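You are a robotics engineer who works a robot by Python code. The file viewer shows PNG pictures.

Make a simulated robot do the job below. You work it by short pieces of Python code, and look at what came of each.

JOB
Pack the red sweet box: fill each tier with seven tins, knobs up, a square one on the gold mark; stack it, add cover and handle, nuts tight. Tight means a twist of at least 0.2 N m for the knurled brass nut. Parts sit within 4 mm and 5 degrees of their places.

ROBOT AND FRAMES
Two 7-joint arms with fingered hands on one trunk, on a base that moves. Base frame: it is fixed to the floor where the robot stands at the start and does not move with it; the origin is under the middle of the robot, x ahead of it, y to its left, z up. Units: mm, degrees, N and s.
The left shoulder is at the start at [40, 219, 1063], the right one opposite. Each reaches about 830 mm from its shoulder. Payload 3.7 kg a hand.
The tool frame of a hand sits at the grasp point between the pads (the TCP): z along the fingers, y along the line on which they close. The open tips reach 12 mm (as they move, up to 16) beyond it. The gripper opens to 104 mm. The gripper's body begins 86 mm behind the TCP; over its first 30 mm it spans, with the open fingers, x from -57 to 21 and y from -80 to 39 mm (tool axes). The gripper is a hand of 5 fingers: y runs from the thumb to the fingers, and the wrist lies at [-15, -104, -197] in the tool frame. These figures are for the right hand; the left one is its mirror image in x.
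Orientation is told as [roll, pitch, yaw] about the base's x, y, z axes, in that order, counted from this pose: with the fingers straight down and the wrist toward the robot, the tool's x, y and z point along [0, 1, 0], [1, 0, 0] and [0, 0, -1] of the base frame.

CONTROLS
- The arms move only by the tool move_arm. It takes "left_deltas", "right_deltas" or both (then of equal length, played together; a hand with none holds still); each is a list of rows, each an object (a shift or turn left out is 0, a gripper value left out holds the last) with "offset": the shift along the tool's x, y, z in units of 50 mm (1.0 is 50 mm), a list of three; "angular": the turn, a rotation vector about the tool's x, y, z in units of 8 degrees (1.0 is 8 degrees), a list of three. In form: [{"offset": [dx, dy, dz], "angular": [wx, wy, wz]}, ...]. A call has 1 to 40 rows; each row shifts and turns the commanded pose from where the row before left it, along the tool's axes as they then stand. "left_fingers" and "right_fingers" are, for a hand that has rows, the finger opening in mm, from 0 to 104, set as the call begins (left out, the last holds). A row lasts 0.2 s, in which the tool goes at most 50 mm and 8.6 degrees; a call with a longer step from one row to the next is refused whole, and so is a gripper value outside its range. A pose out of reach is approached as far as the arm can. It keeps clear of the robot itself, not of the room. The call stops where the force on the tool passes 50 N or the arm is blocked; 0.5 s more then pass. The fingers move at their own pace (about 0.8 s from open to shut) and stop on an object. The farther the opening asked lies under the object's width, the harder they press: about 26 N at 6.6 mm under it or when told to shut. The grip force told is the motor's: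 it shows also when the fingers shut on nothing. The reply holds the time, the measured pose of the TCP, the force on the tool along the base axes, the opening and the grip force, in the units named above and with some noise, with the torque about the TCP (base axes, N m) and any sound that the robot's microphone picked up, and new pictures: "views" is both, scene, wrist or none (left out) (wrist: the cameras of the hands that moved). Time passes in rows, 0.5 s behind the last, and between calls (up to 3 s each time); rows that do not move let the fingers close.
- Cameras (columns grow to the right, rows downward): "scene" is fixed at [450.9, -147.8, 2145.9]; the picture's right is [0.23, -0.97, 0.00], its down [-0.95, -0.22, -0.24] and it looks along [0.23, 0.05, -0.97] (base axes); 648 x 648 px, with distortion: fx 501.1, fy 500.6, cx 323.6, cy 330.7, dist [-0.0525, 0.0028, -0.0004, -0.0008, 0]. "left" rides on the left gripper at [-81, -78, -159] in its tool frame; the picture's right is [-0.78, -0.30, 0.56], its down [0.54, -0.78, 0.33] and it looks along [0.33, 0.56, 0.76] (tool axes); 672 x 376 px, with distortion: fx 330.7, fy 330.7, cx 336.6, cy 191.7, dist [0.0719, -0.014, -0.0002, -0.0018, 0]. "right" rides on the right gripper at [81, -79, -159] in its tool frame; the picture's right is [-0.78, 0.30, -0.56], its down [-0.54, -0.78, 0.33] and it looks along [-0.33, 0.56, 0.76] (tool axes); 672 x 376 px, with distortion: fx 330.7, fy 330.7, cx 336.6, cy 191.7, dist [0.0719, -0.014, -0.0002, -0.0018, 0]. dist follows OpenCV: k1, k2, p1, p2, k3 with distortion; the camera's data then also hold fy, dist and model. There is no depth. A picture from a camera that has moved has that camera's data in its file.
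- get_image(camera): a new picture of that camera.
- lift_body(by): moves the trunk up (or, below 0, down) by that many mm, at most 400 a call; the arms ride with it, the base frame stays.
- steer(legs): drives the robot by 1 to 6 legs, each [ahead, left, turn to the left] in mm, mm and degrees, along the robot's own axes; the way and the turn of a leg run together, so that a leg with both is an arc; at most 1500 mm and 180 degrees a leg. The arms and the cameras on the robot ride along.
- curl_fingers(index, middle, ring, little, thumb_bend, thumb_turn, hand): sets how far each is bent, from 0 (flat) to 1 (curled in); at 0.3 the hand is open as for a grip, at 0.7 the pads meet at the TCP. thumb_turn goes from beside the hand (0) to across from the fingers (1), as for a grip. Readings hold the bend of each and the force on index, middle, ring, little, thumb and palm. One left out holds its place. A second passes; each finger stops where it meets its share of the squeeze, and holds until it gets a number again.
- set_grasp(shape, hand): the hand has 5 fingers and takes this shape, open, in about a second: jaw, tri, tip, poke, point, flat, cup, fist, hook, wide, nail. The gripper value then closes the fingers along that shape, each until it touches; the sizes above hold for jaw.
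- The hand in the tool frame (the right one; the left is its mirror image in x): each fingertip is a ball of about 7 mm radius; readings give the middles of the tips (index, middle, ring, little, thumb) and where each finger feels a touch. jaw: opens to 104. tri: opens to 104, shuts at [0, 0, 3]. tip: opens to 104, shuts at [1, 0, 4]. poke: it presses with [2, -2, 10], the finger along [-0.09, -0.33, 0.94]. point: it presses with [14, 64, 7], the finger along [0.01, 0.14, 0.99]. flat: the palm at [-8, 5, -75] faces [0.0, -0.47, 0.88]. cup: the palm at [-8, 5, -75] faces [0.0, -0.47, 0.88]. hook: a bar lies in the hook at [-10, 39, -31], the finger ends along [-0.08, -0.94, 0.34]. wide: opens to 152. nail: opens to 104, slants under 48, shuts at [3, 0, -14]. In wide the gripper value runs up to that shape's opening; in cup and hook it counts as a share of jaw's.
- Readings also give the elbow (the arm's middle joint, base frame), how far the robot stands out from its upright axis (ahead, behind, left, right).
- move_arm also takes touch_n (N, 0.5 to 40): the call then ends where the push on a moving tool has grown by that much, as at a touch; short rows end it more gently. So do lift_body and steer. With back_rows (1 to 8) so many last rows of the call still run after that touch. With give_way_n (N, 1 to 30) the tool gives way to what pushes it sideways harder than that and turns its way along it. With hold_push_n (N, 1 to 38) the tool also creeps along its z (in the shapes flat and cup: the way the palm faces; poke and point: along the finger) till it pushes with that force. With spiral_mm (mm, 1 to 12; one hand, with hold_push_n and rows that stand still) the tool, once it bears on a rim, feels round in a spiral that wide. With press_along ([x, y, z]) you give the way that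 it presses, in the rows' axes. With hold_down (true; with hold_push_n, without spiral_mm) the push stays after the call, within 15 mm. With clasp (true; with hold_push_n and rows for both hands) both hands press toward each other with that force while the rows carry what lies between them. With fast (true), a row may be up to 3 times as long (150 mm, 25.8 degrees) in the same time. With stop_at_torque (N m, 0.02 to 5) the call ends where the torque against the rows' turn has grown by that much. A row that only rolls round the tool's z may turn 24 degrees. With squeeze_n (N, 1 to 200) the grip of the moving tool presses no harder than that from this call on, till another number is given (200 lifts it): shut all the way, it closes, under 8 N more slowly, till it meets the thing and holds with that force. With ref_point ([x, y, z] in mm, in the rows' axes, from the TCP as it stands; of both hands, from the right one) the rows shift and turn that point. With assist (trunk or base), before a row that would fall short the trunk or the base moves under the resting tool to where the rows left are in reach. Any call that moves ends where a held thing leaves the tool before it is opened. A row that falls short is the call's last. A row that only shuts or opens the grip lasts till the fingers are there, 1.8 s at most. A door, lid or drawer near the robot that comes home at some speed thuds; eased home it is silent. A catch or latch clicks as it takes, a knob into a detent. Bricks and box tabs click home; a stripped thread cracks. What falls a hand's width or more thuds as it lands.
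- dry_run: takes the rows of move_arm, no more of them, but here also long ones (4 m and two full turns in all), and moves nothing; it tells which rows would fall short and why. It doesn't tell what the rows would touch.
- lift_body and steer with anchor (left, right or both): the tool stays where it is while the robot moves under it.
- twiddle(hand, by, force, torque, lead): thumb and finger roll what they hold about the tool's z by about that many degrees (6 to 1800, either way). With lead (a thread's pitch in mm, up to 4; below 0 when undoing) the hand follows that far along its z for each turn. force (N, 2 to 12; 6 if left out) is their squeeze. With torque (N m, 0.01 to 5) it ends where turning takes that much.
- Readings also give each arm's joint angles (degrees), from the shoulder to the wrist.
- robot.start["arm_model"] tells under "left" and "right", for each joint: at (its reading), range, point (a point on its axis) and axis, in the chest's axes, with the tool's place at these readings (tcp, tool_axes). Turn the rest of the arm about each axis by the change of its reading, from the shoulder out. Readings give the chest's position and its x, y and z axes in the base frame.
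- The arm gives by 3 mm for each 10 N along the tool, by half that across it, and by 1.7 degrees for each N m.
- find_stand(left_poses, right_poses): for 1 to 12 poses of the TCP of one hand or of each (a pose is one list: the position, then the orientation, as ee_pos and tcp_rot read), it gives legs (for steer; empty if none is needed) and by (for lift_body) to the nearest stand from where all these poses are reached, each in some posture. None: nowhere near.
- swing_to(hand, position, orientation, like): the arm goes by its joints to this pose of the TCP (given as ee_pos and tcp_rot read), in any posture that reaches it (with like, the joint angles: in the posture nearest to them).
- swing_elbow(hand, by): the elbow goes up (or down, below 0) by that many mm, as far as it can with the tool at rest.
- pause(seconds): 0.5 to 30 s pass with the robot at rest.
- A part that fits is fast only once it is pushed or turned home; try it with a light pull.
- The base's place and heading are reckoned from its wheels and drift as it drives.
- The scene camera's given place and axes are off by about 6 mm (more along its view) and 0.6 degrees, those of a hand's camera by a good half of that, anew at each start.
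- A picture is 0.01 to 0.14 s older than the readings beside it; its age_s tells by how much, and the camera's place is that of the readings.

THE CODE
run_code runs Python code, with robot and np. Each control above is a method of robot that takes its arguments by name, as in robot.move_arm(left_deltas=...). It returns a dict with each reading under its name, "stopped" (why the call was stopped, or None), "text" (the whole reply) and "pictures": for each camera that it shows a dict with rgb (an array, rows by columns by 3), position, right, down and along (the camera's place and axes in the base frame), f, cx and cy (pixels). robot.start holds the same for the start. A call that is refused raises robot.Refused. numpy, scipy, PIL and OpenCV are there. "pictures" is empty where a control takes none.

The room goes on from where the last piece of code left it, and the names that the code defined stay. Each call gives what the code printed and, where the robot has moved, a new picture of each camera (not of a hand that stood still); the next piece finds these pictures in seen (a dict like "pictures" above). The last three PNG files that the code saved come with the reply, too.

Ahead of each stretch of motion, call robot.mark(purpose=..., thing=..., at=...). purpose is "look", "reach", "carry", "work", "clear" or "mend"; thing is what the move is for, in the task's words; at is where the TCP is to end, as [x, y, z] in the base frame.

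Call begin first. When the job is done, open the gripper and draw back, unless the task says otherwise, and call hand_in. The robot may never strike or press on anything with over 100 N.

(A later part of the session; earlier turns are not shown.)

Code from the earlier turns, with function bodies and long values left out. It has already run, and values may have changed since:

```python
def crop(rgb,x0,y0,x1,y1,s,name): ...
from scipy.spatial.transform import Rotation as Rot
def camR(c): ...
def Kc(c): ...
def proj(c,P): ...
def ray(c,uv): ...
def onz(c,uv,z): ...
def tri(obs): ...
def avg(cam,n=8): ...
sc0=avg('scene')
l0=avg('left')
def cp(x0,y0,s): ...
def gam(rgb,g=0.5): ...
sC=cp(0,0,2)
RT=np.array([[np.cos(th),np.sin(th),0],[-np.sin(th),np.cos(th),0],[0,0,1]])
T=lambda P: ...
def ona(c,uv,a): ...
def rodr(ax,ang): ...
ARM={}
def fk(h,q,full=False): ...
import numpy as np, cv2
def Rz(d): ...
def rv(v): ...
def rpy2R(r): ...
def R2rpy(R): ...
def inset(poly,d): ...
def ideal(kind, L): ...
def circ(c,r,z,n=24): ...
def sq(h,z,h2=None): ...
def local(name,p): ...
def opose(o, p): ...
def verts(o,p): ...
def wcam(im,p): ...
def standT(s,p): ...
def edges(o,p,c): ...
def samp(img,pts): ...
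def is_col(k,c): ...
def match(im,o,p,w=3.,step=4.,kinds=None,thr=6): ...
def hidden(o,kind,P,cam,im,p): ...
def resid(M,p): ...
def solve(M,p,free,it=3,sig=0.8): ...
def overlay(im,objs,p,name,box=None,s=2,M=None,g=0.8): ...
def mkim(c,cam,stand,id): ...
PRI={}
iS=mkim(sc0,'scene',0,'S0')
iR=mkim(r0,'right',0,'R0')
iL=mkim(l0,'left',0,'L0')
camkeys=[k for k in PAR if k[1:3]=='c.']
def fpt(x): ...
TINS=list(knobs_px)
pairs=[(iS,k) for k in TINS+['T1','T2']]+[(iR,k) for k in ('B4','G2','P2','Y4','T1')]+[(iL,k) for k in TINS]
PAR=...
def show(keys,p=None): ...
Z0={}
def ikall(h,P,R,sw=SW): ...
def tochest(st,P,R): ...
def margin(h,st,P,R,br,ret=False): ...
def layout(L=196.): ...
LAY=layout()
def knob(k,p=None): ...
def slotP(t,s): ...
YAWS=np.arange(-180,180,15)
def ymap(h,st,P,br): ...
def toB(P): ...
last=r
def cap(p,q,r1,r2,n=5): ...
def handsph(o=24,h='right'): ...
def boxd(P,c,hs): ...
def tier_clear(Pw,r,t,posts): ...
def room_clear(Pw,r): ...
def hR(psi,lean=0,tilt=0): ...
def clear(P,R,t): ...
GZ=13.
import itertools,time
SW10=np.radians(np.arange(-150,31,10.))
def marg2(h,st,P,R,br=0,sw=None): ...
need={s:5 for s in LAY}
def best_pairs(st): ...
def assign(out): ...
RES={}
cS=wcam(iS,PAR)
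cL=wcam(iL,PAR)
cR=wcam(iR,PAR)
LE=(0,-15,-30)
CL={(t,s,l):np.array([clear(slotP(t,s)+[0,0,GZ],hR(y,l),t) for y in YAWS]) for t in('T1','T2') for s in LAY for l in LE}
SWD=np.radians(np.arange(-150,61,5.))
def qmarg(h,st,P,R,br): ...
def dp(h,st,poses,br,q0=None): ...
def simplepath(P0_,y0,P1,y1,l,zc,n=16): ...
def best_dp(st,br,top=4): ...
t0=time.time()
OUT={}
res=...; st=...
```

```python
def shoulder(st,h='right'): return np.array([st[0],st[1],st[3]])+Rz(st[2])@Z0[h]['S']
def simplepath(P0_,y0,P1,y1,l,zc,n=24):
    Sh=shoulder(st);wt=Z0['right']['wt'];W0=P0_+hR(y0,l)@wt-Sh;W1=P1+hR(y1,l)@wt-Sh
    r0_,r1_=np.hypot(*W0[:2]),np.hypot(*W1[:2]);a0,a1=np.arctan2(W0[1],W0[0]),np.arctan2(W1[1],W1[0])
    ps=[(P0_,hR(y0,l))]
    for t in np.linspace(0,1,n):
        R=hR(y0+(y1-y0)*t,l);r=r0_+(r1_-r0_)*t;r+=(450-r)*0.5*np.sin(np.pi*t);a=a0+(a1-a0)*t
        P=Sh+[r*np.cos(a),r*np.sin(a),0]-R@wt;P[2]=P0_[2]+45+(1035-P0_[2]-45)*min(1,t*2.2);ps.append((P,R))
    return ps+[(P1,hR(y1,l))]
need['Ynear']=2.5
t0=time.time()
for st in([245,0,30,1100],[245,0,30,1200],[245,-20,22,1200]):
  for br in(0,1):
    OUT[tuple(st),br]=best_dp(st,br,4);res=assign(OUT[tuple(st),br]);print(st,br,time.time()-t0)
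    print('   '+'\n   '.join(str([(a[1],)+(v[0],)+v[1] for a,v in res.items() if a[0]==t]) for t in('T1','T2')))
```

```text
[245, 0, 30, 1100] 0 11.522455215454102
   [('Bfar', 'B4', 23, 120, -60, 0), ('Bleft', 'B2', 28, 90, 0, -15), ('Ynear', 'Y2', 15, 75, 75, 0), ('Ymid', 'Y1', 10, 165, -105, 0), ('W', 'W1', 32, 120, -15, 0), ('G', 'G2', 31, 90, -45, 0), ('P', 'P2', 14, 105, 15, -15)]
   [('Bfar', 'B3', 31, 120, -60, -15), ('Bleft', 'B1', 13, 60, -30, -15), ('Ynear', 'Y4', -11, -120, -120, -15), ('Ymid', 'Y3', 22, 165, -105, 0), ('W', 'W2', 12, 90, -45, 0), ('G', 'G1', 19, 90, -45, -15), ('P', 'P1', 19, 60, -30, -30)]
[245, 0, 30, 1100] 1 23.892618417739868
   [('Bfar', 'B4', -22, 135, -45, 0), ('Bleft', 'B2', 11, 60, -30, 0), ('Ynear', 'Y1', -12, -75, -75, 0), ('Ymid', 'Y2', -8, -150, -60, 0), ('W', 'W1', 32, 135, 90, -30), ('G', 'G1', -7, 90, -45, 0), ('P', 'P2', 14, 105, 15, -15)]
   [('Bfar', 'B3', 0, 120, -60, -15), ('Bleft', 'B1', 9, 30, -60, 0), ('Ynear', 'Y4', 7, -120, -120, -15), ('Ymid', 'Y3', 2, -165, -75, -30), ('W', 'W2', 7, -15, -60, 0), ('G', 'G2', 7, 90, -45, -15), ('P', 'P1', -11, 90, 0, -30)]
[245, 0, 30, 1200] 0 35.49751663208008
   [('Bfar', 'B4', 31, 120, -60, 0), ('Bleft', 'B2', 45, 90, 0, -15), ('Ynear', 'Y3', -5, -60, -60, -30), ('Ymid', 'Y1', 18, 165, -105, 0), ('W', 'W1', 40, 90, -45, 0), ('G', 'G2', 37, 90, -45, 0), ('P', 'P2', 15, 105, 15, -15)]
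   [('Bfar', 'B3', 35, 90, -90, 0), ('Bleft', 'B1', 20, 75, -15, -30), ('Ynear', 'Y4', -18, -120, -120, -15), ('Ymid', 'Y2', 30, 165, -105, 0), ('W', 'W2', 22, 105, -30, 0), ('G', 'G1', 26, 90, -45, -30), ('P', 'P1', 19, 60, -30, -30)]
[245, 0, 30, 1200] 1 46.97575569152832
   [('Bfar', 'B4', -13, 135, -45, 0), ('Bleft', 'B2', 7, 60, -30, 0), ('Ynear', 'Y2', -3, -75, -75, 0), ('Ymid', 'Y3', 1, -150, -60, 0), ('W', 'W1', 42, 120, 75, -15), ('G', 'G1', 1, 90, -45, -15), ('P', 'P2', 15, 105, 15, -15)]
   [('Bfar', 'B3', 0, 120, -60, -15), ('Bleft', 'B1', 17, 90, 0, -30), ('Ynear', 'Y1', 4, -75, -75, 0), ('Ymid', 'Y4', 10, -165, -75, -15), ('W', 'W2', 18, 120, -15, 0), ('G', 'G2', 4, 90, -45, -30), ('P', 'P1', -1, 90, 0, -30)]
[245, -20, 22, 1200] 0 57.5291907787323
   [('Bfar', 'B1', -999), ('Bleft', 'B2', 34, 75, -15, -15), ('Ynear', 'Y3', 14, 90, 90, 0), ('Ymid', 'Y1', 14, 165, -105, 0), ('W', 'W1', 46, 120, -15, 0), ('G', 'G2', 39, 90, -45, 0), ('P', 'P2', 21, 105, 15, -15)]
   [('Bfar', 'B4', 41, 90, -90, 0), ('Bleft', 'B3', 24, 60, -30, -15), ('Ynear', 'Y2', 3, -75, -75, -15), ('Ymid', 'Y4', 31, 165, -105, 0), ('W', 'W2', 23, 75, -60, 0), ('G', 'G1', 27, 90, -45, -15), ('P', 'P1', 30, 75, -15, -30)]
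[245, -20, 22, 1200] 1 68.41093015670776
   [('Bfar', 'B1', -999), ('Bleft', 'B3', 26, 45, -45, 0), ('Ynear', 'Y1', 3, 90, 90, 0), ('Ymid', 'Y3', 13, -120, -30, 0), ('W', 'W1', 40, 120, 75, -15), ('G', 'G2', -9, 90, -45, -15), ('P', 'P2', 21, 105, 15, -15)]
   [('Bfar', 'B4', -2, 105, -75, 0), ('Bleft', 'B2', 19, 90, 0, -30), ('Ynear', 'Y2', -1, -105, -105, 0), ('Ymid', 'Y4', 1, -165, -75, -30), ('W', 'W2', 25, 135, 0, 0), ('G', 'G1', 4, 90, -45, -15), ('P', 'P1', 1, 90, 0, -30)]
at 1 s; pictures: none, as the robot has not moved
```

```python
HSL=handsph(24,'left')
def clearL(P,R,t):
    W=HSL[:,:3]@R.T+P;return min(tier_clear(W,HSL[:,3],t,t=='T1'),room_clear(W,HSL[:,3])-20)
def arcpath(h,st,P0_,y0,P1,y1,l,n=24):
    Sh=shoulder(st,h);wt=Z0[h]['wt'];W0=P0_+hR(y0,l)@wt-Sh;W1=P1+hR(y1,l)@wt-Sh
    r0_,r1_=np.hypot(*W0[:2]),np.hypot(*W1[:2]);a0,a1=np.arctan2(W0[1],W0[0]),np.arctan2(W1[1],W1[0])
    ps=[(P0_,hR(y0,l))]
    for t in np.linspace(0,1,n):
        R=hR(y0+(y1-y0)*t,l);r=r0_+(r1_-r0_)*t;r+=(450-r)*0.5*np.sin(np.pi*t);a=a0+(a1-a0)*t
        P=Sh+[r*np.cos(a),r*np.sin(a),0]-R@wt;P[2]=P0_[2]+45+(1035-P0_[2]-45)*min(1,t*2.2);ps.append((P,R))
    return ps+[(P1,hR(y1,l))]
LEL=(0,15,30)
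CLL={(t,s,l):np.array([clearL(slotP(t,s)+[0,0,GZ],hR(y,l),t) for y in YAWS]) for t in('T1','T2') for s in LAY for l in LEL}
def best_dp2(h,st,br,top=4):
    le,cl=(LEL,CLL) if h=='left' else (LE,CL)
    mp={(k,l):np.array([qmarg(h,st,knob(k)+[0,0,GZ],hR(y,l),br)[1].max() for y in YAWS]) for k in TINS for l in le}
    out={}
    for t in('T1','T2'):
        for s in LAY:
            c={}
            for l in le:
                for j,y in enumerate(YAWS):
                    if cl[t,s,l][j]<need[s]: continue
                    m1=min(qmarg(h,st,slotP(t,s)+[0,0,GZ+dz],hR(y,l),br)[1].max() for dz in(0,125 if t=='T1' else 55))
                    rots={'W':(45,-45,-135),'P':(90,-90),'Bfar':(-180,),'Ymid':(90,-270)}.get(s,(LAY[s][1],))
                    for k in TINS:
                        if k[0]!=s[0]: continue
                        for ro in rots:
                            yp=y-ro
                            if abs(yp)>170: continue
                            c.setdefault(k,[]).append((min(m1,mp[k,l][(yp+180)//15])-abs(l)*0.1,yp,y,l))
            for k,cs in c.items():
                for m,yp,y,l in sorted(cs)[::-1][:top]:
                    if m<0: continue
                    v,Q=dp(h,st,arcpath(h,st,knob(k)+[0,0,GZ],yp,slotP(t,s)+[0,0,GZ],y,l),br)
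                    v=round(v-abs(l)*0.1)
                    if v>out.get((t,s,k),(-999,))[0]: out[t,s,k]=(v,int(yp),int(y),l)
    return out
for st in([245,-330,-30,1100],[245,-330,-30,1200],[245,-340,-22,1160]):
    res=assign(best_dp2('left',st,0));print(st)
    print('   '+'\n   '.join(str([(a[1],)+(v[0],)+v[1] for a,v in res.items() if a[0]==t]) for t in('T1','T2')))
```

```text
[245, -330, -30, 1100]
   [('Bfar', 'B3', 17, 120, -60, 0), ('Bleft', 'B1', 14, 45, -45, 0), ('Ynear', 'Y4', 16, -90, -90, 0), ('Ymid', 'Y3', 18, -135, -45, 0), ('W', 'W2', 22, -90, -45, 0), ('G', 'G1', -999), ('P', 'P2', 30, -90, 0, 0)]
   [('Bfar', 'B2', 18, 45, -135, 30), ('Bleft', 'B4', 33, -60, -150, 30), ('Ynear', 'Y2', 14, -90, -90, 0), ('Ymid', 'Y1', 12, 120, -150, 30), ('W', 'W1', 20, 45, -90, 0), ('G', 'G2', -999), ('P', 'P1', -999)]
[245, -330, -30, 1200]
   [('Bfar', 'B4', 23, 75, -105, 30), ('Bleft', 'B2', 49, 30, -60, 0), ('Ynear', 'Y2', 18, -90, -90, 0), ('Ymid', 'Y3', 26, -150, -60, 0), ('W', 'W2', 28, -105, -60, 0), ('G', 'G1', -999), ('P', 'P2', 34, -105, -15, 0)]
   [('Bfar', 'B3', 22, 60, -120, 30), ('Bleft', 'B1', 9, 45, -45, 0), ('Ynear', 'Y4', 17, -90, -90, 0), ('Ymid', 'Y1', 16, 135, -135, 30), ('W', 'W1', 21, 45, -90, 0), ('G', 'G2', -999), ('P', 'P1', -999)]
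[245, -340, -22, 1160]
   [('Bfar', 'B4', 19, 75, -105, 30), ('Bleft', 'B3', 48, 30, -60, 0), ('Ynear', 'Y2', 24, -90, -90, 0), ('Ymid', 'Y4', 25, -135, -45, 0), ('W', 'W1', 38, -45, -90, 0), ('G', 'G1', -999), ('P', 'P2', 34, -90, 0, 0)]
   [('Bfar', 'B1', -999), ('Bleft', 'B2', 24, -60, -150, 30), ('Ynear', 'Y3', 21, -90, -90, 0), ('Ymid', 'Y1', 7, 135, -135, 30), ('W', 'W2', 15, -90, -135, 30), ('G', 'G2', -999), ('P', 'P1', -999)]
at 1 s; pictures: none, as the robot has not moved
```

```python
lib2=r'''
STAND=0
def w2o(P,R=None):
    Rs,ts=standT(STAND,PAR);p=RT.T@Rs.T@(np.array(P,float)-ts)
    return p if R is None else (p,RT.T@Rs.T@R)
def o2w(p,r,s=None,par=None):
    Rs,ts=standT(STAND if s is None else s,par or PAR);return Rs@RT@np.array(p,float)+ts,Rs@RT@r
def meas(h='right',r=None):
    r=r or last;return o2w(r[h+'_ee_pos'],rpy2R(r[h+'_tcp_rot']))
def yawof(R): return np.degrees(np.arctan2(R[1,1],R[0,1]))
def curst(r=None):
    r=r or last;p,R=o2w(r['chest position'],np.array(r['chest axes']).T);return [p[0],p[1],np.degrees(np.arctan2(R[1,0],R[0,0])),p[2]]
def angd(A,B): return np.degrees(np.linalg.norm(Rot.from_matrix(A.T@B).as_rotvec()))
def slerp(A,B,t): return A@Rot.from_rotvec(Rot.from_matrix(A.T@B).as_rotvec()*t).as_matrix()
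def densify(ps,ds=3.,da=1.):
    out=[ps[0]]
    for (P,R),(Q,U) in zip(ps[:-1],ps[1:]):
        n=max(1,int(np.ceil(max(np.linalg.norm(Q-P)/ds,angd(R,U)/da))))
        out+=[(P+(Q-P)*t,slerp(R,U,t)) for t in np.arange(1,n+1)/n]
    return out
def timing(costs,e0=.35,e1=.3,acc=.35):
    s=np.r_[0,np.cumsum(costs)];L=s[-1]
    for n in range(1,200):
        i=np.arange(n);v=np.minimum(1,np.minimum(e0+acc*i,e1+acc*(n-1-i)))
        if v.sum()>=L: break
    return np.interp(np.cumsum(v)*L/v.sum(),s,np.arange(len(s)))
def at_idx(d,x):
    i=min(int(x),len(d)-2);t=x-i;return d[i][0]+(d[i+1][0]-d[i][0])*t,slerp(d[i][1],d[i+1][1],t)
def resample(ps,v=45.,w=8.,**k):
    d=densify(ps);c=[max(np.linalg.norm(b[0]-a[0])/v,angd(a[1],b[1])/w,1e-6) for a,b in zip(d[:-1],d[1:])]
    return [ps[0]]+[at_idx(d,x) for x in timing(c,**k)]
def torows(ps):
    return [dict(offset=[float(x) for x in R.T@(Q-P)/50],angular=[float(x) for x in np.degrees(Rot.from_matrix(R.T@U).as_rotvec())/8]) for (P,R),(Q,U) in zip(ps[:-1],ps[1:])]
ZERO=dict(offset=[0,0,0],angular=[0,0,0])
def brief(r,h='right'):
    P,R=meas(h,r);print(h[0].upper(),'t=%.1f'%r['clock'],'stop=',r['stopped'],'P',P,'yaw %.1f'%yawof(R),'z-axis',np.round(R[:,2]*57.3,1)[:2],'F',r[h+'_force'],'M',r[h+'_moment'],'open',r[h+'_opening'],'grip',r[h+'_grasp_force'],'q',np.round(r[h+'_joint angles']).astype(int),'elb',o2w(r[h+'_elbow'],np.eye(3))[0].round())
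    for l in r['text'].split('\n'):
        if l.split(':')[0] not in r and l.strip(): print('   >>',l)
def mark(purpose,thing,P): robot.mark(purpose=purpose,thing=thing,at=[round(float(x),1) for x in w2o(P)])
def run(rows,h='right',fingers=None,quiet=False,**k):
    global last
    n=int(np.ceil(len(rows)/40));sz=int(np.ceil(len(rows)/n))
    for i in range(0,len(rows),sz):
        a={h+'_deltas':rows[i:i+sz]}
        if fingers is not None: a[h+'_fingers']=fingers
        last=robot.move_arm(**a,**k)
        if last['stopped']: break
    if not quiet or last['stopped']: brief(last,h)
    return last
def go(ps,h='right',fingers=None,v=45.,w=8.,tk={},**k):
    return run(torows(resample([meas(h)]+list(ps),v,w,**tk)),h,fingers,**k)
def dry(ps,h='right'):
    rows=torows(resample([meas(h)]+list(ps),45,8.5,e0=1,e1=1))
    if len(rows)>40: rows=torows(resample([meas(h)]+list(ps),45*len(rows)/38,8.5*len(rows)/38,e0=1,e1=1))
    return len(rows),robot.dry_run(**{h+'_deltas':rows})['text']
'''
exec(lib2)
STA=[245,0,30,1160]
print(curst())
Pt=np.array([*knob('W1')[:2],1150.]);Rt=hR(100)
pc,rc=tochest(STA,Pt,Rt);print(pc)
q,m,el=qmarg('right',STA,Pt,Rt,0)
q0=np.array(last['right_joint angles'])
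for i in range(0,len(q),2):
    if m[i]>5:
        pp=np.array([fk('right',q0+(q[i]-q0)*t)[0] for t in np.linspace(0,1,21)]);ln=pp[0]+np.linspace(0,1,50)[:,None]*(pp[-1]-pp[0])
        print(round(np.degrees(SWD[i])),q[i],round(m[i]),el[i],'dev',np.linalg.norm(pp[:,None]-ln[None],axis=2).min(1).max().round(),pp.min(0),pp.max(0))
```

```text
[np.float64(0.09003310043826544), np.float64(1.4289485787898293), np.float64(-15.7), np.float64(1062.2)]
[ 493.2 -167.2  -10. ]
-120 [ 140.5   39.  -133.7   86.   153.   -59.7  -46.5] 11 [ 212.5 -408.5  188.8] dev 256.0 [ 411.4 -178.4   -9.6] [671.4  82.7 344.4]
-110 [ 133.6   43.1 -121.6   86.   142.7  -63.4  -39.7] 21 [ 222.8 -424.   160.7] dev 258.0 [ 418.8 -176.9   -9.6] [671.8  72.1 359.8]
-100 [ 125.3   45.8 -108.2   86.   133.3  -68.2  -34. ] 31 [ 234.5 -434.2  130.9] dev 261.0 [ 425.2 -175.4   -9.7] [673.2  66.  374.1]
-90 [115.9  47.1 -93.8  86.  124.7 -73.7 -29.3] 39 [ 247.3 -438.6  100.1] dev 266.0 [ 430.3 -174.5   -9.8] [675.4  61.8 387.2]
-80 [106.3  46.7 -79.3  86.  116.7 -79.7 -25.6] 35 [ 260.7 -437.2   69.3] dev 273.0 [ 433.9 -174.6   -9.8] [678.1  59.3 399.1]
-70 [ 97.4  44.7 -65.3  86.  109.3 -86.3 -22.8] 29 [ 274.5 -430.1   39.4] dev 281.0 [ 435.8 -176.3   -9.9] [680.6  60.8 410.3]
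-60 [ 89.7  41.3 -52.5  86.  102.2 -93.1 -20.9] 22 [ 288.  -417.3   11.4] dev 291.0 [ 435.8 -178.3   -9.9] [682.6  65.  421.1]
-50 [  83.5   36.8  -41.1   86.    95.2 -100.   -19.8] 15 [ 301.1 -399.4  -13.9] dev 302.0 [ 433.9 -181.3  -10. ] [683.6  70.5 432.2]
-40 [  78.9   31.5  -30.9   86.    88.2 -107.1  -19.6] 8 [ 313.2 -376.9  -35.8] dev 315.0 [ 430.1 -183.2  -10. ] [683.5  77.  444. ]
at 1 s; pictures: none, as the robot has not moved
```

```python
i=np.argmin(np.abs(np.degrees(SWD)+90))
pos=pc+np.array(last['chest position']);ori=R2rpy(rc)
mark('reach','square tin',knob('W1')+[0,0,GZ])
try:
    last=robot.swing_to(hand='right',position=[float(x) for x in pos],orientation=[float(x) for x in ori],like=[float(x) for x in q[i]]);brief(last)
except robot.Refused as e: print('refused',e)
```

```text
R t=7.2 stop= None P [ 428.3 -292.9 1052.7] yaw 54.4 z-axis [0.1 0.2] F [-0.4, 0.0, 0.3] M [-0.03, 0.01, 0.0] open 103.6 grip 0.1 q [113  47 -89  86 122 -75 -28] elb [ 125. -491. 1151.]
at 7 s; pictures: scene, right
```

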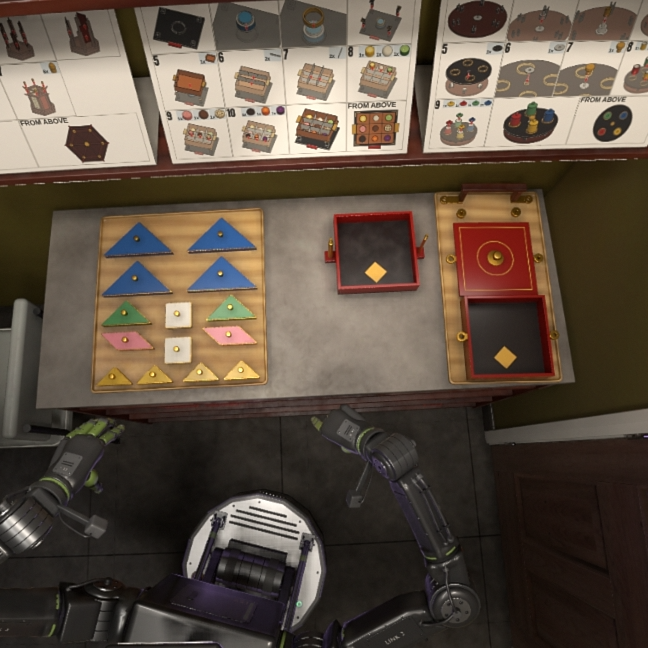

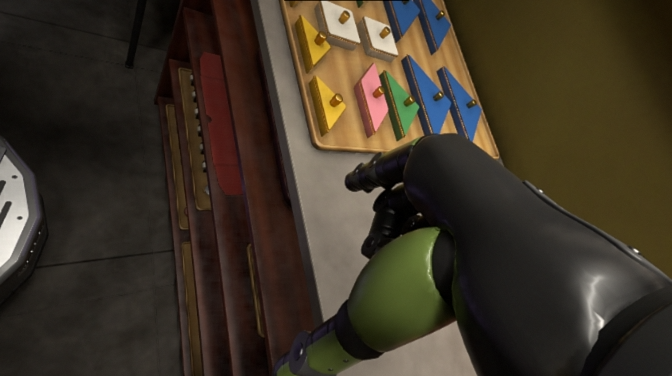

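```python
def snap(id,cam='right',n=5):
    im=mkim(avg(cam,n),cam,STAND,id);im['r']=last
    if cam!='scene':
        for f in 'xyz': PAR[id+'.'+f]=0.;PRI[id+'.'+f]=(0,0.25)
        for f in('rx','ry','rz'): PAR[id+'.'+f]=0.;PRI[id+'.'+f]=(0,0.06)
    return im
iR1=snap('R1');iS1=snap('S1','scene',8)
def arcleg(a,b,hd):
    st=curst();d=Rz(-st[2])@np.array([a-st[0],b-st[1],0]);th=hd-st[2];h=np.radians(th)/2
    v=Rz(-th/2)@d/(np.sin(h)/h if abs(h)>1e-6 else 1);return [float(v[0]),float(v[1]),float(th)]
last=robot.lift_body(by=98);print(last['stopped'],curst())
leg=arcleg(245,0,30);print(leg)
last=robot.steer(legs=[leg]);print(last['text'])
STAND=1
def newstand(s,prev=None):
    for f,sg in(('a',15.),('b',15.),('w',1.5)):
        PAR['s%d.%s'%(s,f)]=PAR.get('s%d.%s'%(s-1,f),0.);PRI['s%d.%s'%(s,f)]=(PAR['s%d.%s'%(s,f)],sg)
newstand(1);print(curst());brief(last)
iR2=snap('R2');iL2=snap('L2','left');iS2=snap('S2','scene')
overlay(iR2,TINS,PAR,'a.png');overlay(iL2,TINS,PAR,'b.png');overlay(iR1,TINS,PAR,'c.png',(250,0,520,180),5)
```

```text
None [np.float64(1.618368890972934), np.float64(0.5838511220602698), np.float64(-15.7), np.float64(1161.1)]
[247.9365700626175, -31.70619774334923, 45.7]
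clock: 11.9
left_ee_pos: [292.2, 487.9, 1271.8]
left_tcp_rot: [-0.1, 0.1, 45.5]
left_force: [0.1, -0.2, -0.5]
left_moment: [0.0, 0.02, 0.0]
left_opening: 103.6
left_grasp_force: 0.0
left_shape: jaw
left_bend: [0.3, 0.3, 0.3, 0.3, 0.3, 0.97]
left_finger forces: [0.0, 0.1, 0.0, 0.1, 0.1, 0.0]
left_fingertips: [[-6.6, 57.9, 3.9], [11.2, 59.5, 4.3], [28.3, 60.2, -0.3], [43.9, 57.2, -19.1], [0.5, -58.6, 1.7]]
left_joint angles: [7.1, 130.2, 38.1, 113.0, 122.2, -78.2, 42.9]
left_elbow: [-69.1, 401.2, 1374.0]
right_ee_pos: [697.5, 300.3, 1150.0]
right_tcp_rot: [0.1, -0.1, 115.5]
right_force: [0.6, 0.7, 0.0]
right_moment: [-0.02, 0.04, 0.01]
right_opening: 103.6
right_grasp_force: 0.0
right_shape: tip
right_bend: [0.3, 0.93, 0.95, 0.96, 0.3, 0.97]
right_finger forces: [0.0, 0.1, 0.0, 0.0, 0.0, 0.0]
right_fingertips: [[1.4, 58.3, 2.3], [-8.5, -3.8, -46.6], [-25.9, -8.2, -55.3], [-36.7, -9.5, -62.0], [0.3, -60.5, 1.9]]
right_joint angles: [113.6, 47.3, -90.1, 86.4, 122.7, -74.9, -28.0]
right_elbow: [721.9, -64.9, 1252.9]
trunk travel left (down, up): [-398.0, 73.0]
robot x, y, heading: [234.9, 67.8, 45.5]
stands out: [561.0, 345.0, 533.0, 505.0]
chest position: [235.0, 65.5, 1161.7]
chest axes: [[0.7011, 0.713, -0.0018], [-0.713, 0.7011, -0.0001], [0.0012, 0.0014, 1.0]]
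[np.float64(243.95688962164158), np.float64(-0.5347954133935949), np.float64(29.78214672386797), np.float64(1161.7)]
R t=11.9 stop= None P [ 752.7  100.4 1150. ] yaw 99.8 z-axis [-0.1  0.1] F [0.6, 0.7, 0.0] M [-0.02, 0.04, 0.01] open 103.6 grip 0.0 q [114  47 -90  86 123 -75 -28] elb [ 677. -258. 1253.]
at 12 s; pictures: scene, right, left, a.png, b.png, c.png
```

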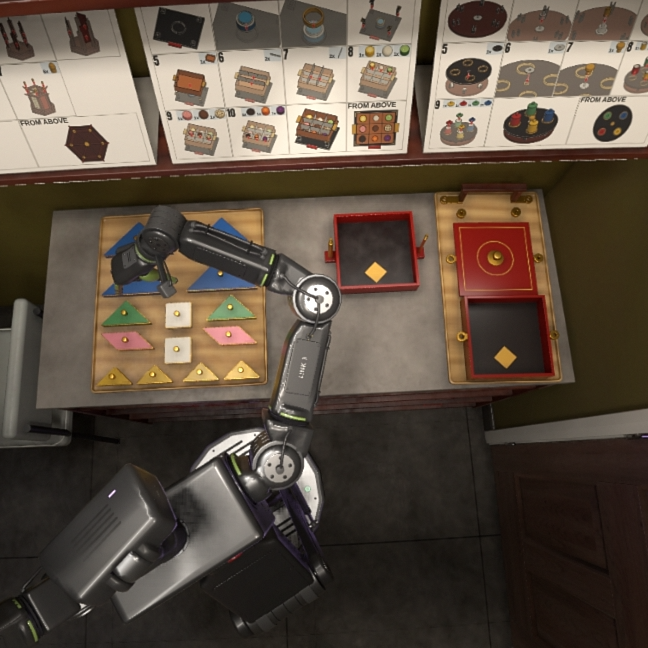

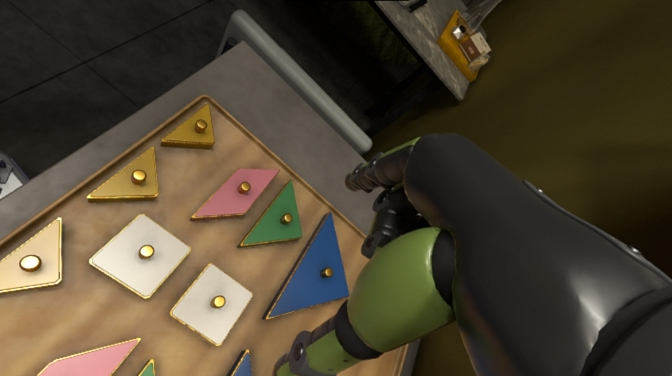

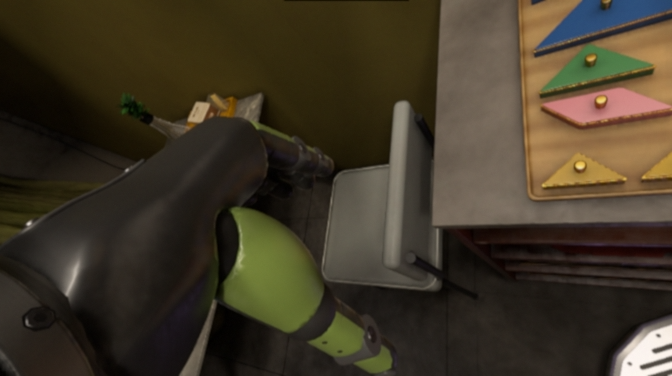

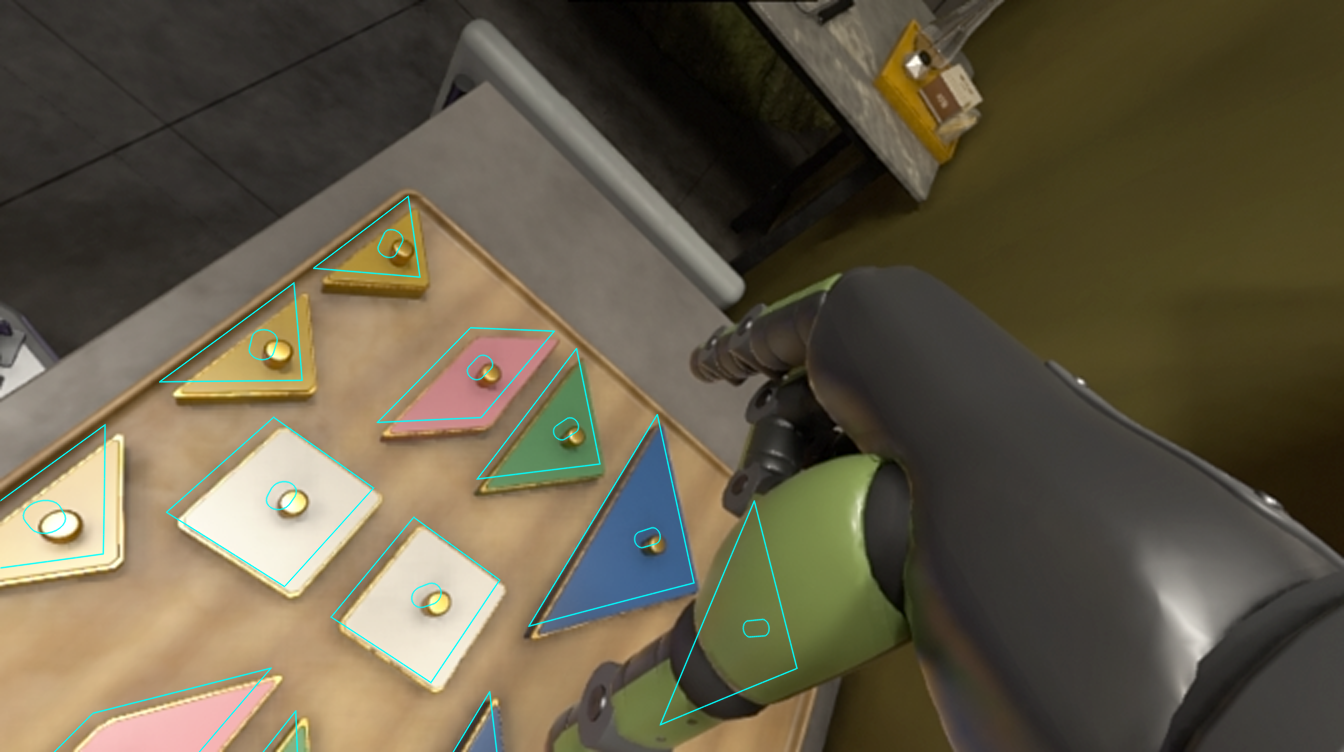

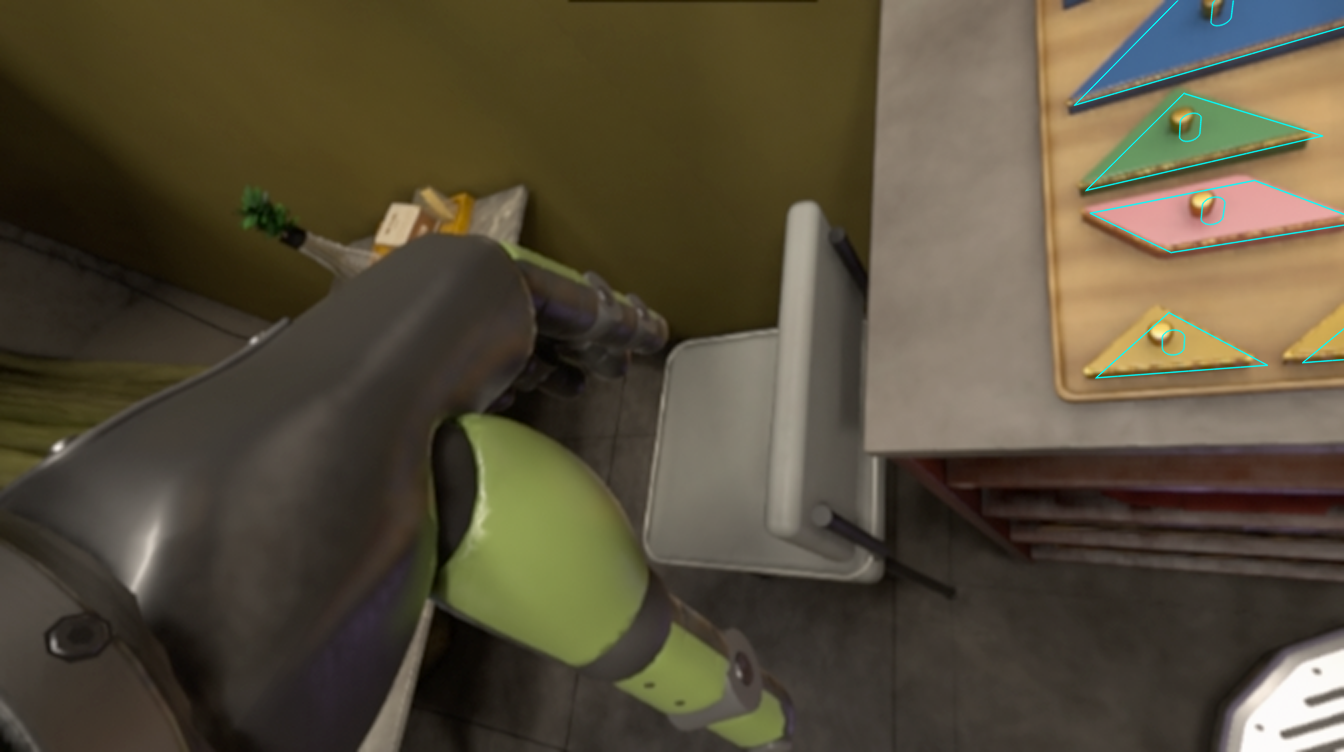

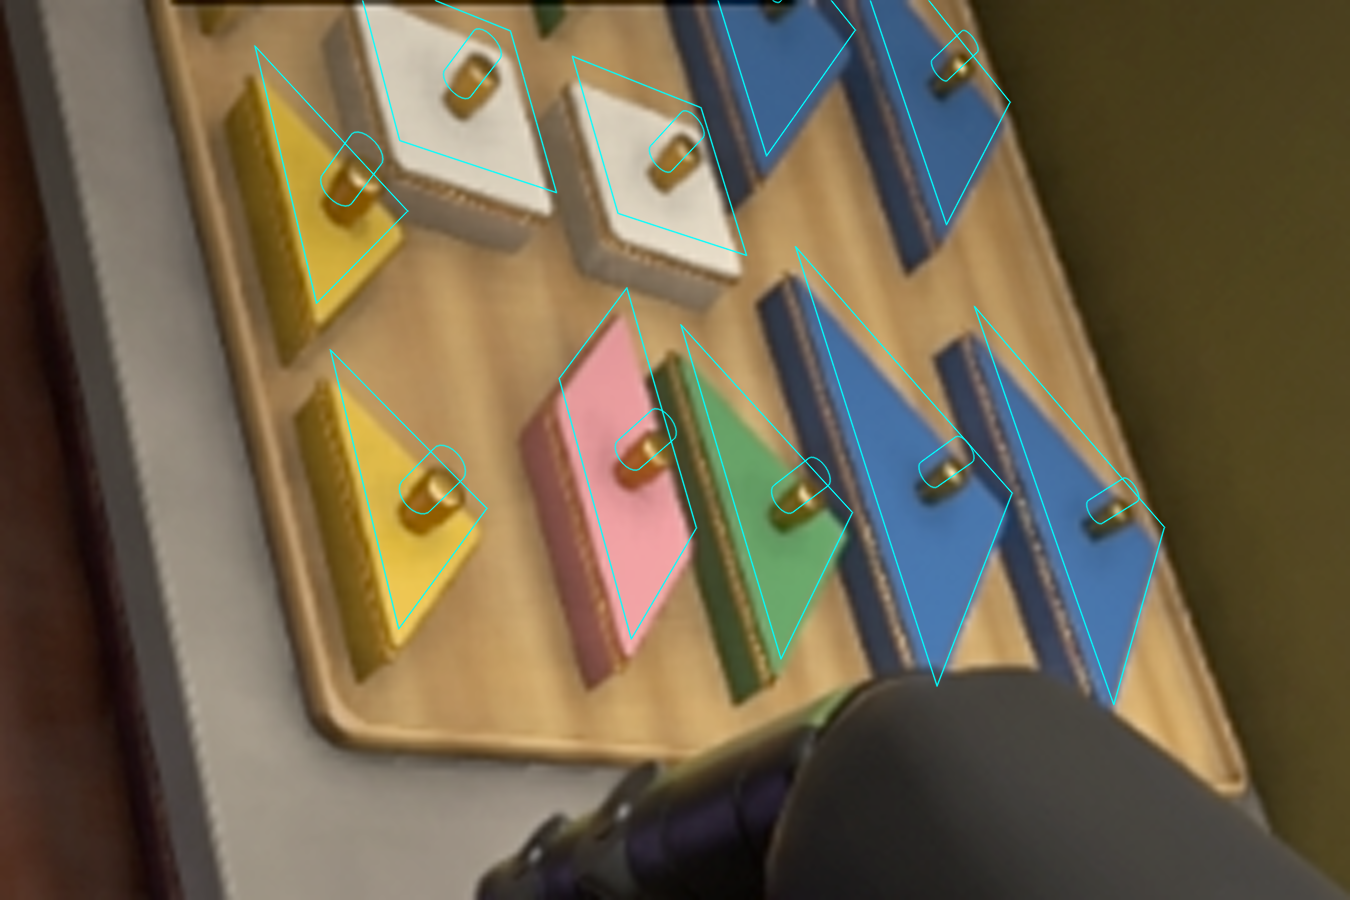

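```python
def kobs(im,o,uv,wt=3.):
    n=3 if o[0] in 'BGY' else 4;b=2*n
    return (im,o,np.array([[b,b+12,.5,1,0,uv[0],uv[1],wt],[b,b+12,.5,0,1,uv[0],uv[1],wt]]))
c5=cp(250,0,5)
man=[kobs(iR1,k,c5(*v)) for k,v in dict(Y4=(443,486),Y3=(357,180),P2=(656,449),G2=(806,492),B4=(953,469),B2=(1120,509),W1=(684,150),W2=(480,70),B1=(961,66)).items()]
man+=[kobs(iR2,k,sC(*v)) for k,v in dict(Y1=(403,248),Y2=(279,351),Y3=(60,526),W2=(293,501),W1=(439,603),P1=(491,374),G1=(576,436),B3=(657,545)).items()]
man+=[kobs(iL2,k,sC(*v)) for k,v in dict(Y1=(1159,330),P1=(1201,200),G1=(1181,117)).items()]
imkeys=lambda i:[i+'.'+f for f in('x','y','z','rx','ry','rz')]
stk=lambda s:['s%d.%s'%(s,f) for f in 'abw']
shape=['L','ins','kr','kh','wo','wi','HT1','DT1','DT2','mk','mc','ztin']+['ko'+k for k in 'BGY']
free=camkeys+shape+[k+s for k in TINS+['T1','T2'] for s in('.a','.b','.w')]+['T1.z','T2.z']+stk(1)
PAR['HT2']=45
M0=[(im,o,match(im,o,PAR,w=1.5)) for im,o in pairs]
def solve_l2(M,p,free,it=3):
    return solve(M,p,free,it)
for _ in range(4): PAR,sd,r=solve(M0+man*20,PAR,free,it=3)
print(np.abs(r[-40:]).max());show(camkeys);show(shape);show(stk(1))
pairs+=[(iR1,k) for k in('Y4','Y3','P2','G2','B4','B2','W1','W2','B1')]+[(iR2,k) for k in('Y1','Y2','Y3','W1','W2','P1','P2','G1','B3')]+[(iL2,k) for k in('Y1','Y2','P1','G1','B3')]
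free+=imkeys('R1')+imkeys('R2')+imkeys('L2')
for w in (2.5,1.5):
    M=[(im,o,match(im,o,PAR,w=w)) for im,o in pairs]
    PAR,sd,r=solve(M,PAR,free);print(len(r),np.std(r))
show(camkeys);show(shape);show(stk(1));show(imkeys('R1')+imkeys('R2'))
for k in('T1','T2'): show([k+s for s in('.a','.b','.z','.w')])
print(knob('W1'),iS2['c']['position'])
overlay(iR2,TINS,PAR,'a.png',(0,80,380,376),4,M);overlay(iR1,TINS,PAR,'c.png',(250,0,520,180),5,M)
```

```text
3.568001939164276
sc.x=-1.63(2.95)  sc.y=1.51(3.01)  sc.z=-0.10(3.00)  sc.rx=0.01(0.13)  sc.ry=0.08(0.14)  sc.rz=-0.12(0.16)  lc.x=-0.51(1.47)  lc.y=0.68(1.31)  lc.z=1.35(1.86)  lc.rx=-0.04(0.11)  lc.ry=0.40(0.08)  lc.rz=-0.08(0.12)  rc.x=1.12(1.25)  rc.y=0.01(0.82)  rc.z=2.06(1.50)  rc.rx=0.22(0.10)  rc.ry=0.43(0.07)  rc.rz=-0.12(0.12)
L=196.38(2.17)  ins=1.90(0.32)  kr=5.81(0.14)  kh=15.61(0.42)  wo=106.20(0.42)  wi=99.12(0.39)  HT1=46.39(0.78)  DT1=40.19(0.58)  DT2=39.97(1.36)  mk=30.11(0.57)  mc=49.83(0.62)  ztin=888.66(2.26)  koB=8.32(0.44)  koG=4.13(0.36)  koY=4.76(0.22)
s1.a=-2.42(1.43)  s1.b=-3.91(1.66)  s1.w=0.28(0.06)
3793 0.3718774950299605
3784 0.30875710343294577
sc.x=-0.80(2.99)  sc.y=-0.05(3.04)  sc.z=-3.34(3.74)  sc.rx=-0.05(0.13)  sc.ry=-0.01(0.14)  sc.rz=-0.05(0.16)  lc.x=0.04(1.51)  lc.y=0.83(1.56)  lc.z=1.05(1.91)  lc.rx=-0.11(0.12)  lc.ry=0.16(0.09)  lc.rz=0.05(0.13)  rc.x=0.38(1.26)  rc.y=-1.08(0.95)  rc.z=1.51(1.65)  rc.rx=0.16(0.11)  rc.ry=0.45(0.09)  rc.rz=-0.16(0.13)
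L=193.67(1.44)  ins=1.37(0.20)  kr=5.89(0.10)  kh=16.85(0.40)  wo=106.28(0.49)  wi=99.31(0.46)  HT1=46.49(0.79)  DT1=40.43(0.59)  DT2=40.60(1.37)  mk=30.24(0.58)  mc=50.00(0.63)  ztin=888.53(2.44)  koB=8.25(0.45)  koG=6.17(0.40)  koY=4.37(0.23)
s1.a=-1.08(1.90)  s1.b=-2.20(1.93)  s1.w=0.23(0.11)
R1.x=-0.07(0.24)  R1.y=-0.02(0.24)  R1.z=0.00(0.24)  R1.rx=0.01(0.05)  R1.ry=0.00(0.05)  R1.rz=0.05(0.05)  R2.x=0.02(0.24)  R2.y=0.06(0.25)  R2.z=0.07(0.24)  R2.rx=0.05(0.05)  R2.ry=-0.00(0.05)  R2.rz=-0.01(0.05)
T1.a=911.61(1.96)  T1.b=-423.08(1.56)  T1.z=916.47(2.76)  T1.w=0.50(0.23)
T2.a=664.42(1.88)  T2.b=-748.23(2.61)  T2.z=913.67(4.56)  T2.w=-1.42(0.30)
[762.  103.  888.5] [ 450.9 -147.8 2145.9]
at 12 s; pictures: a.png, c.png
```

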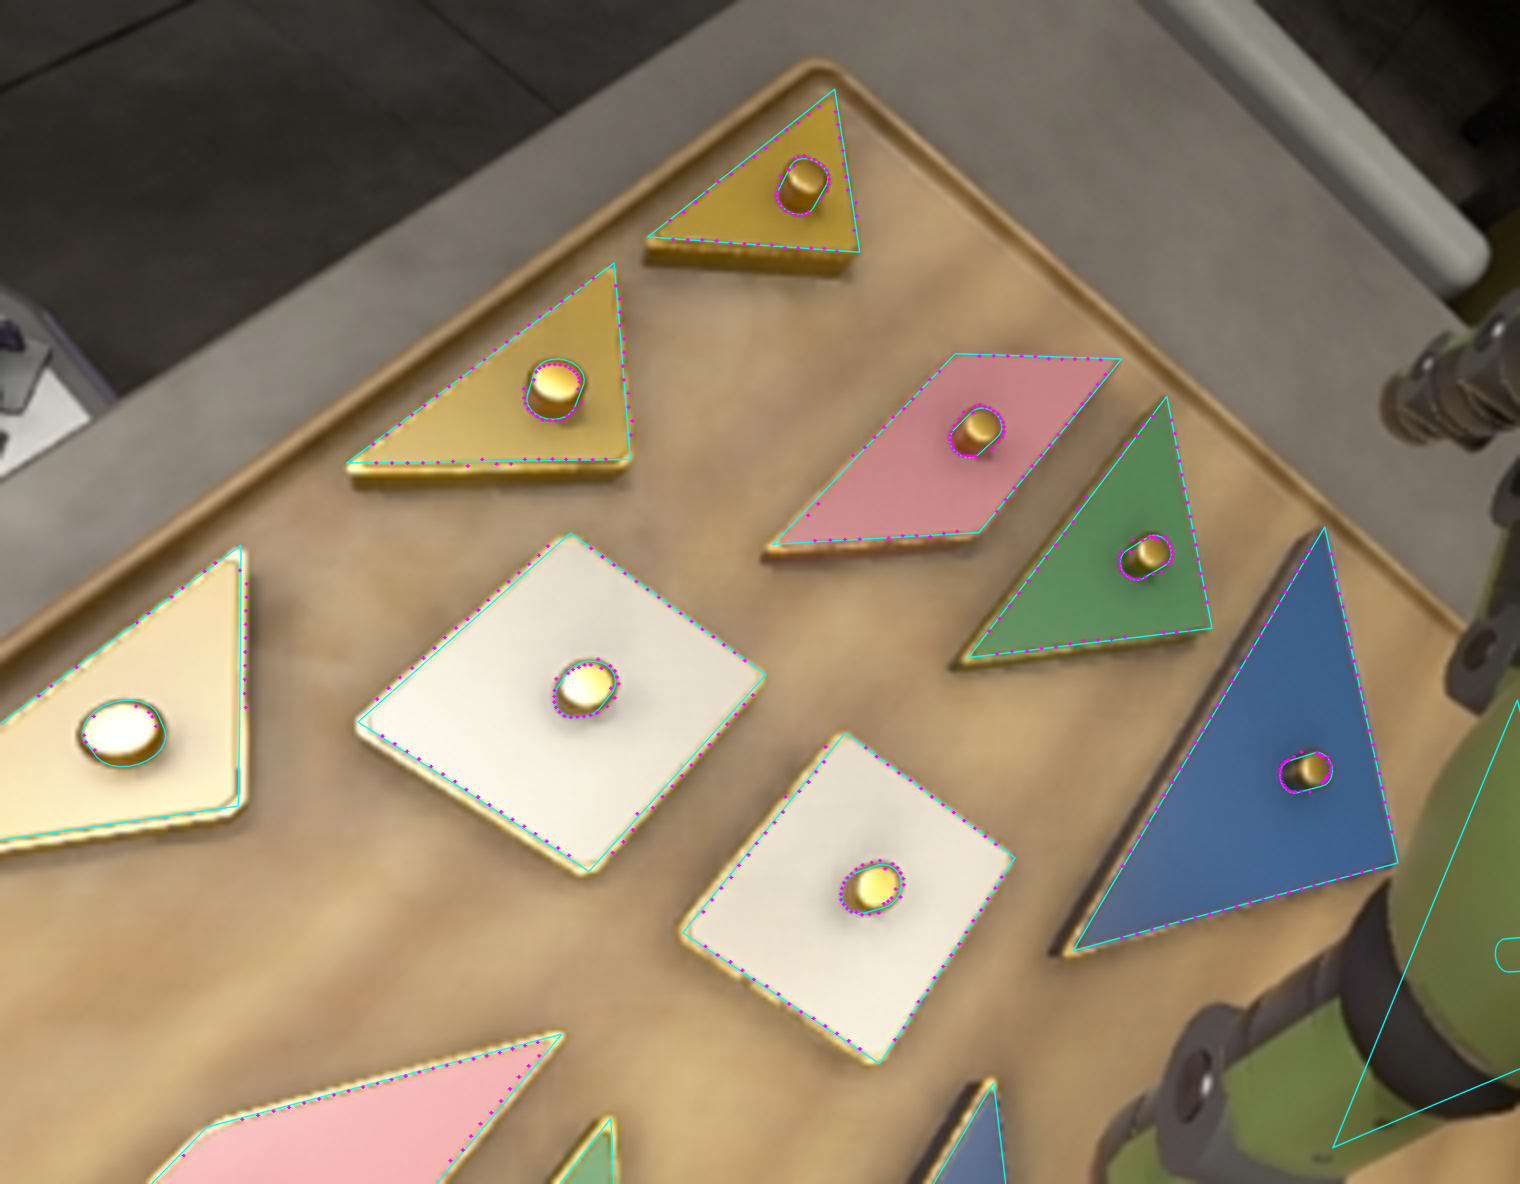

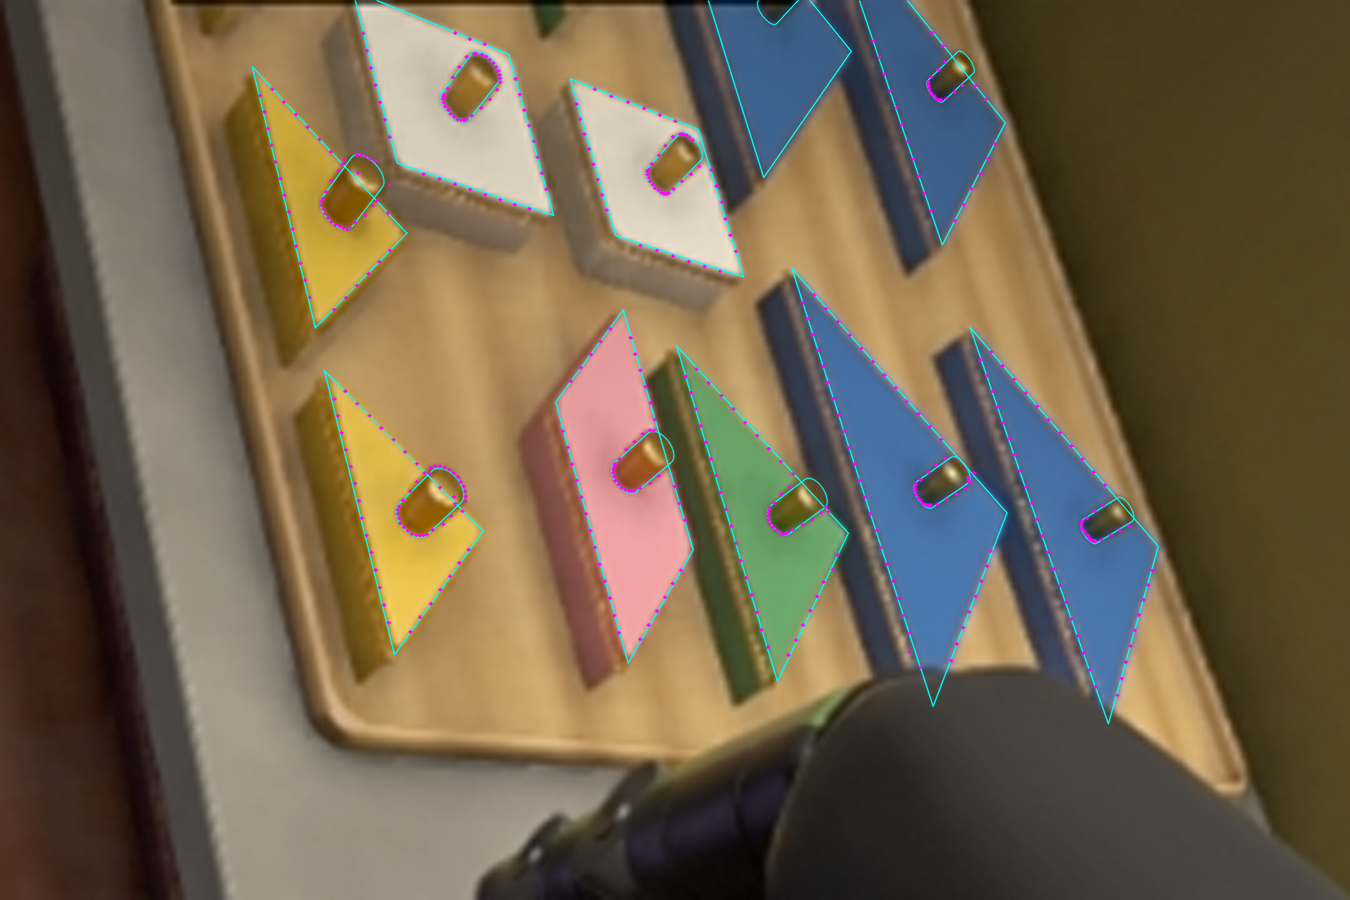

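```python
K=knob('W1');tgt=[(K+[0,0,45],hR(100))]
print(dry(tgt))
mark('reach','square tin',K+[0,0,GZ])
go(tgt,fingers=28);print(last['right_fingertips'],tgt[0][0])
iR3=snap('R3');overlay(iR3,TINS,PAR,'a.png',s=2.5)
```

```text
(5, 'every row is in reach\nright fingertips at the last pose, as now bent (base frame): [[681.0, 360.0, 932.0], [717.0, 309.0, 981.0], [733.0, 312.0, 989.0], [744.0, 316.0, 996.0], [733.0, 254.0, 932.0]]')
R t=13.8 stop= None P [761.  103.4 936.5] yaw 100.0 z-axis [-0.1  0.1] F [0.5, -0.3, 0.3] M [0.01, -0.01, 0.0] open 28.2 grip 0.0 q [ 92  51 -97  93 111 -52 -36] elb [ 686. -269. 1166.]
[[0.6, 19.0, 4.0], [-9.5, -4.9, -47.9], [-24.2, -7.5, -55.0], [-36.1, -8.2, -62.5], [0.1, -20.2, 1.5]] [762.  103.  933.5]
at 14 s; pictures: scene, right, a.png
```

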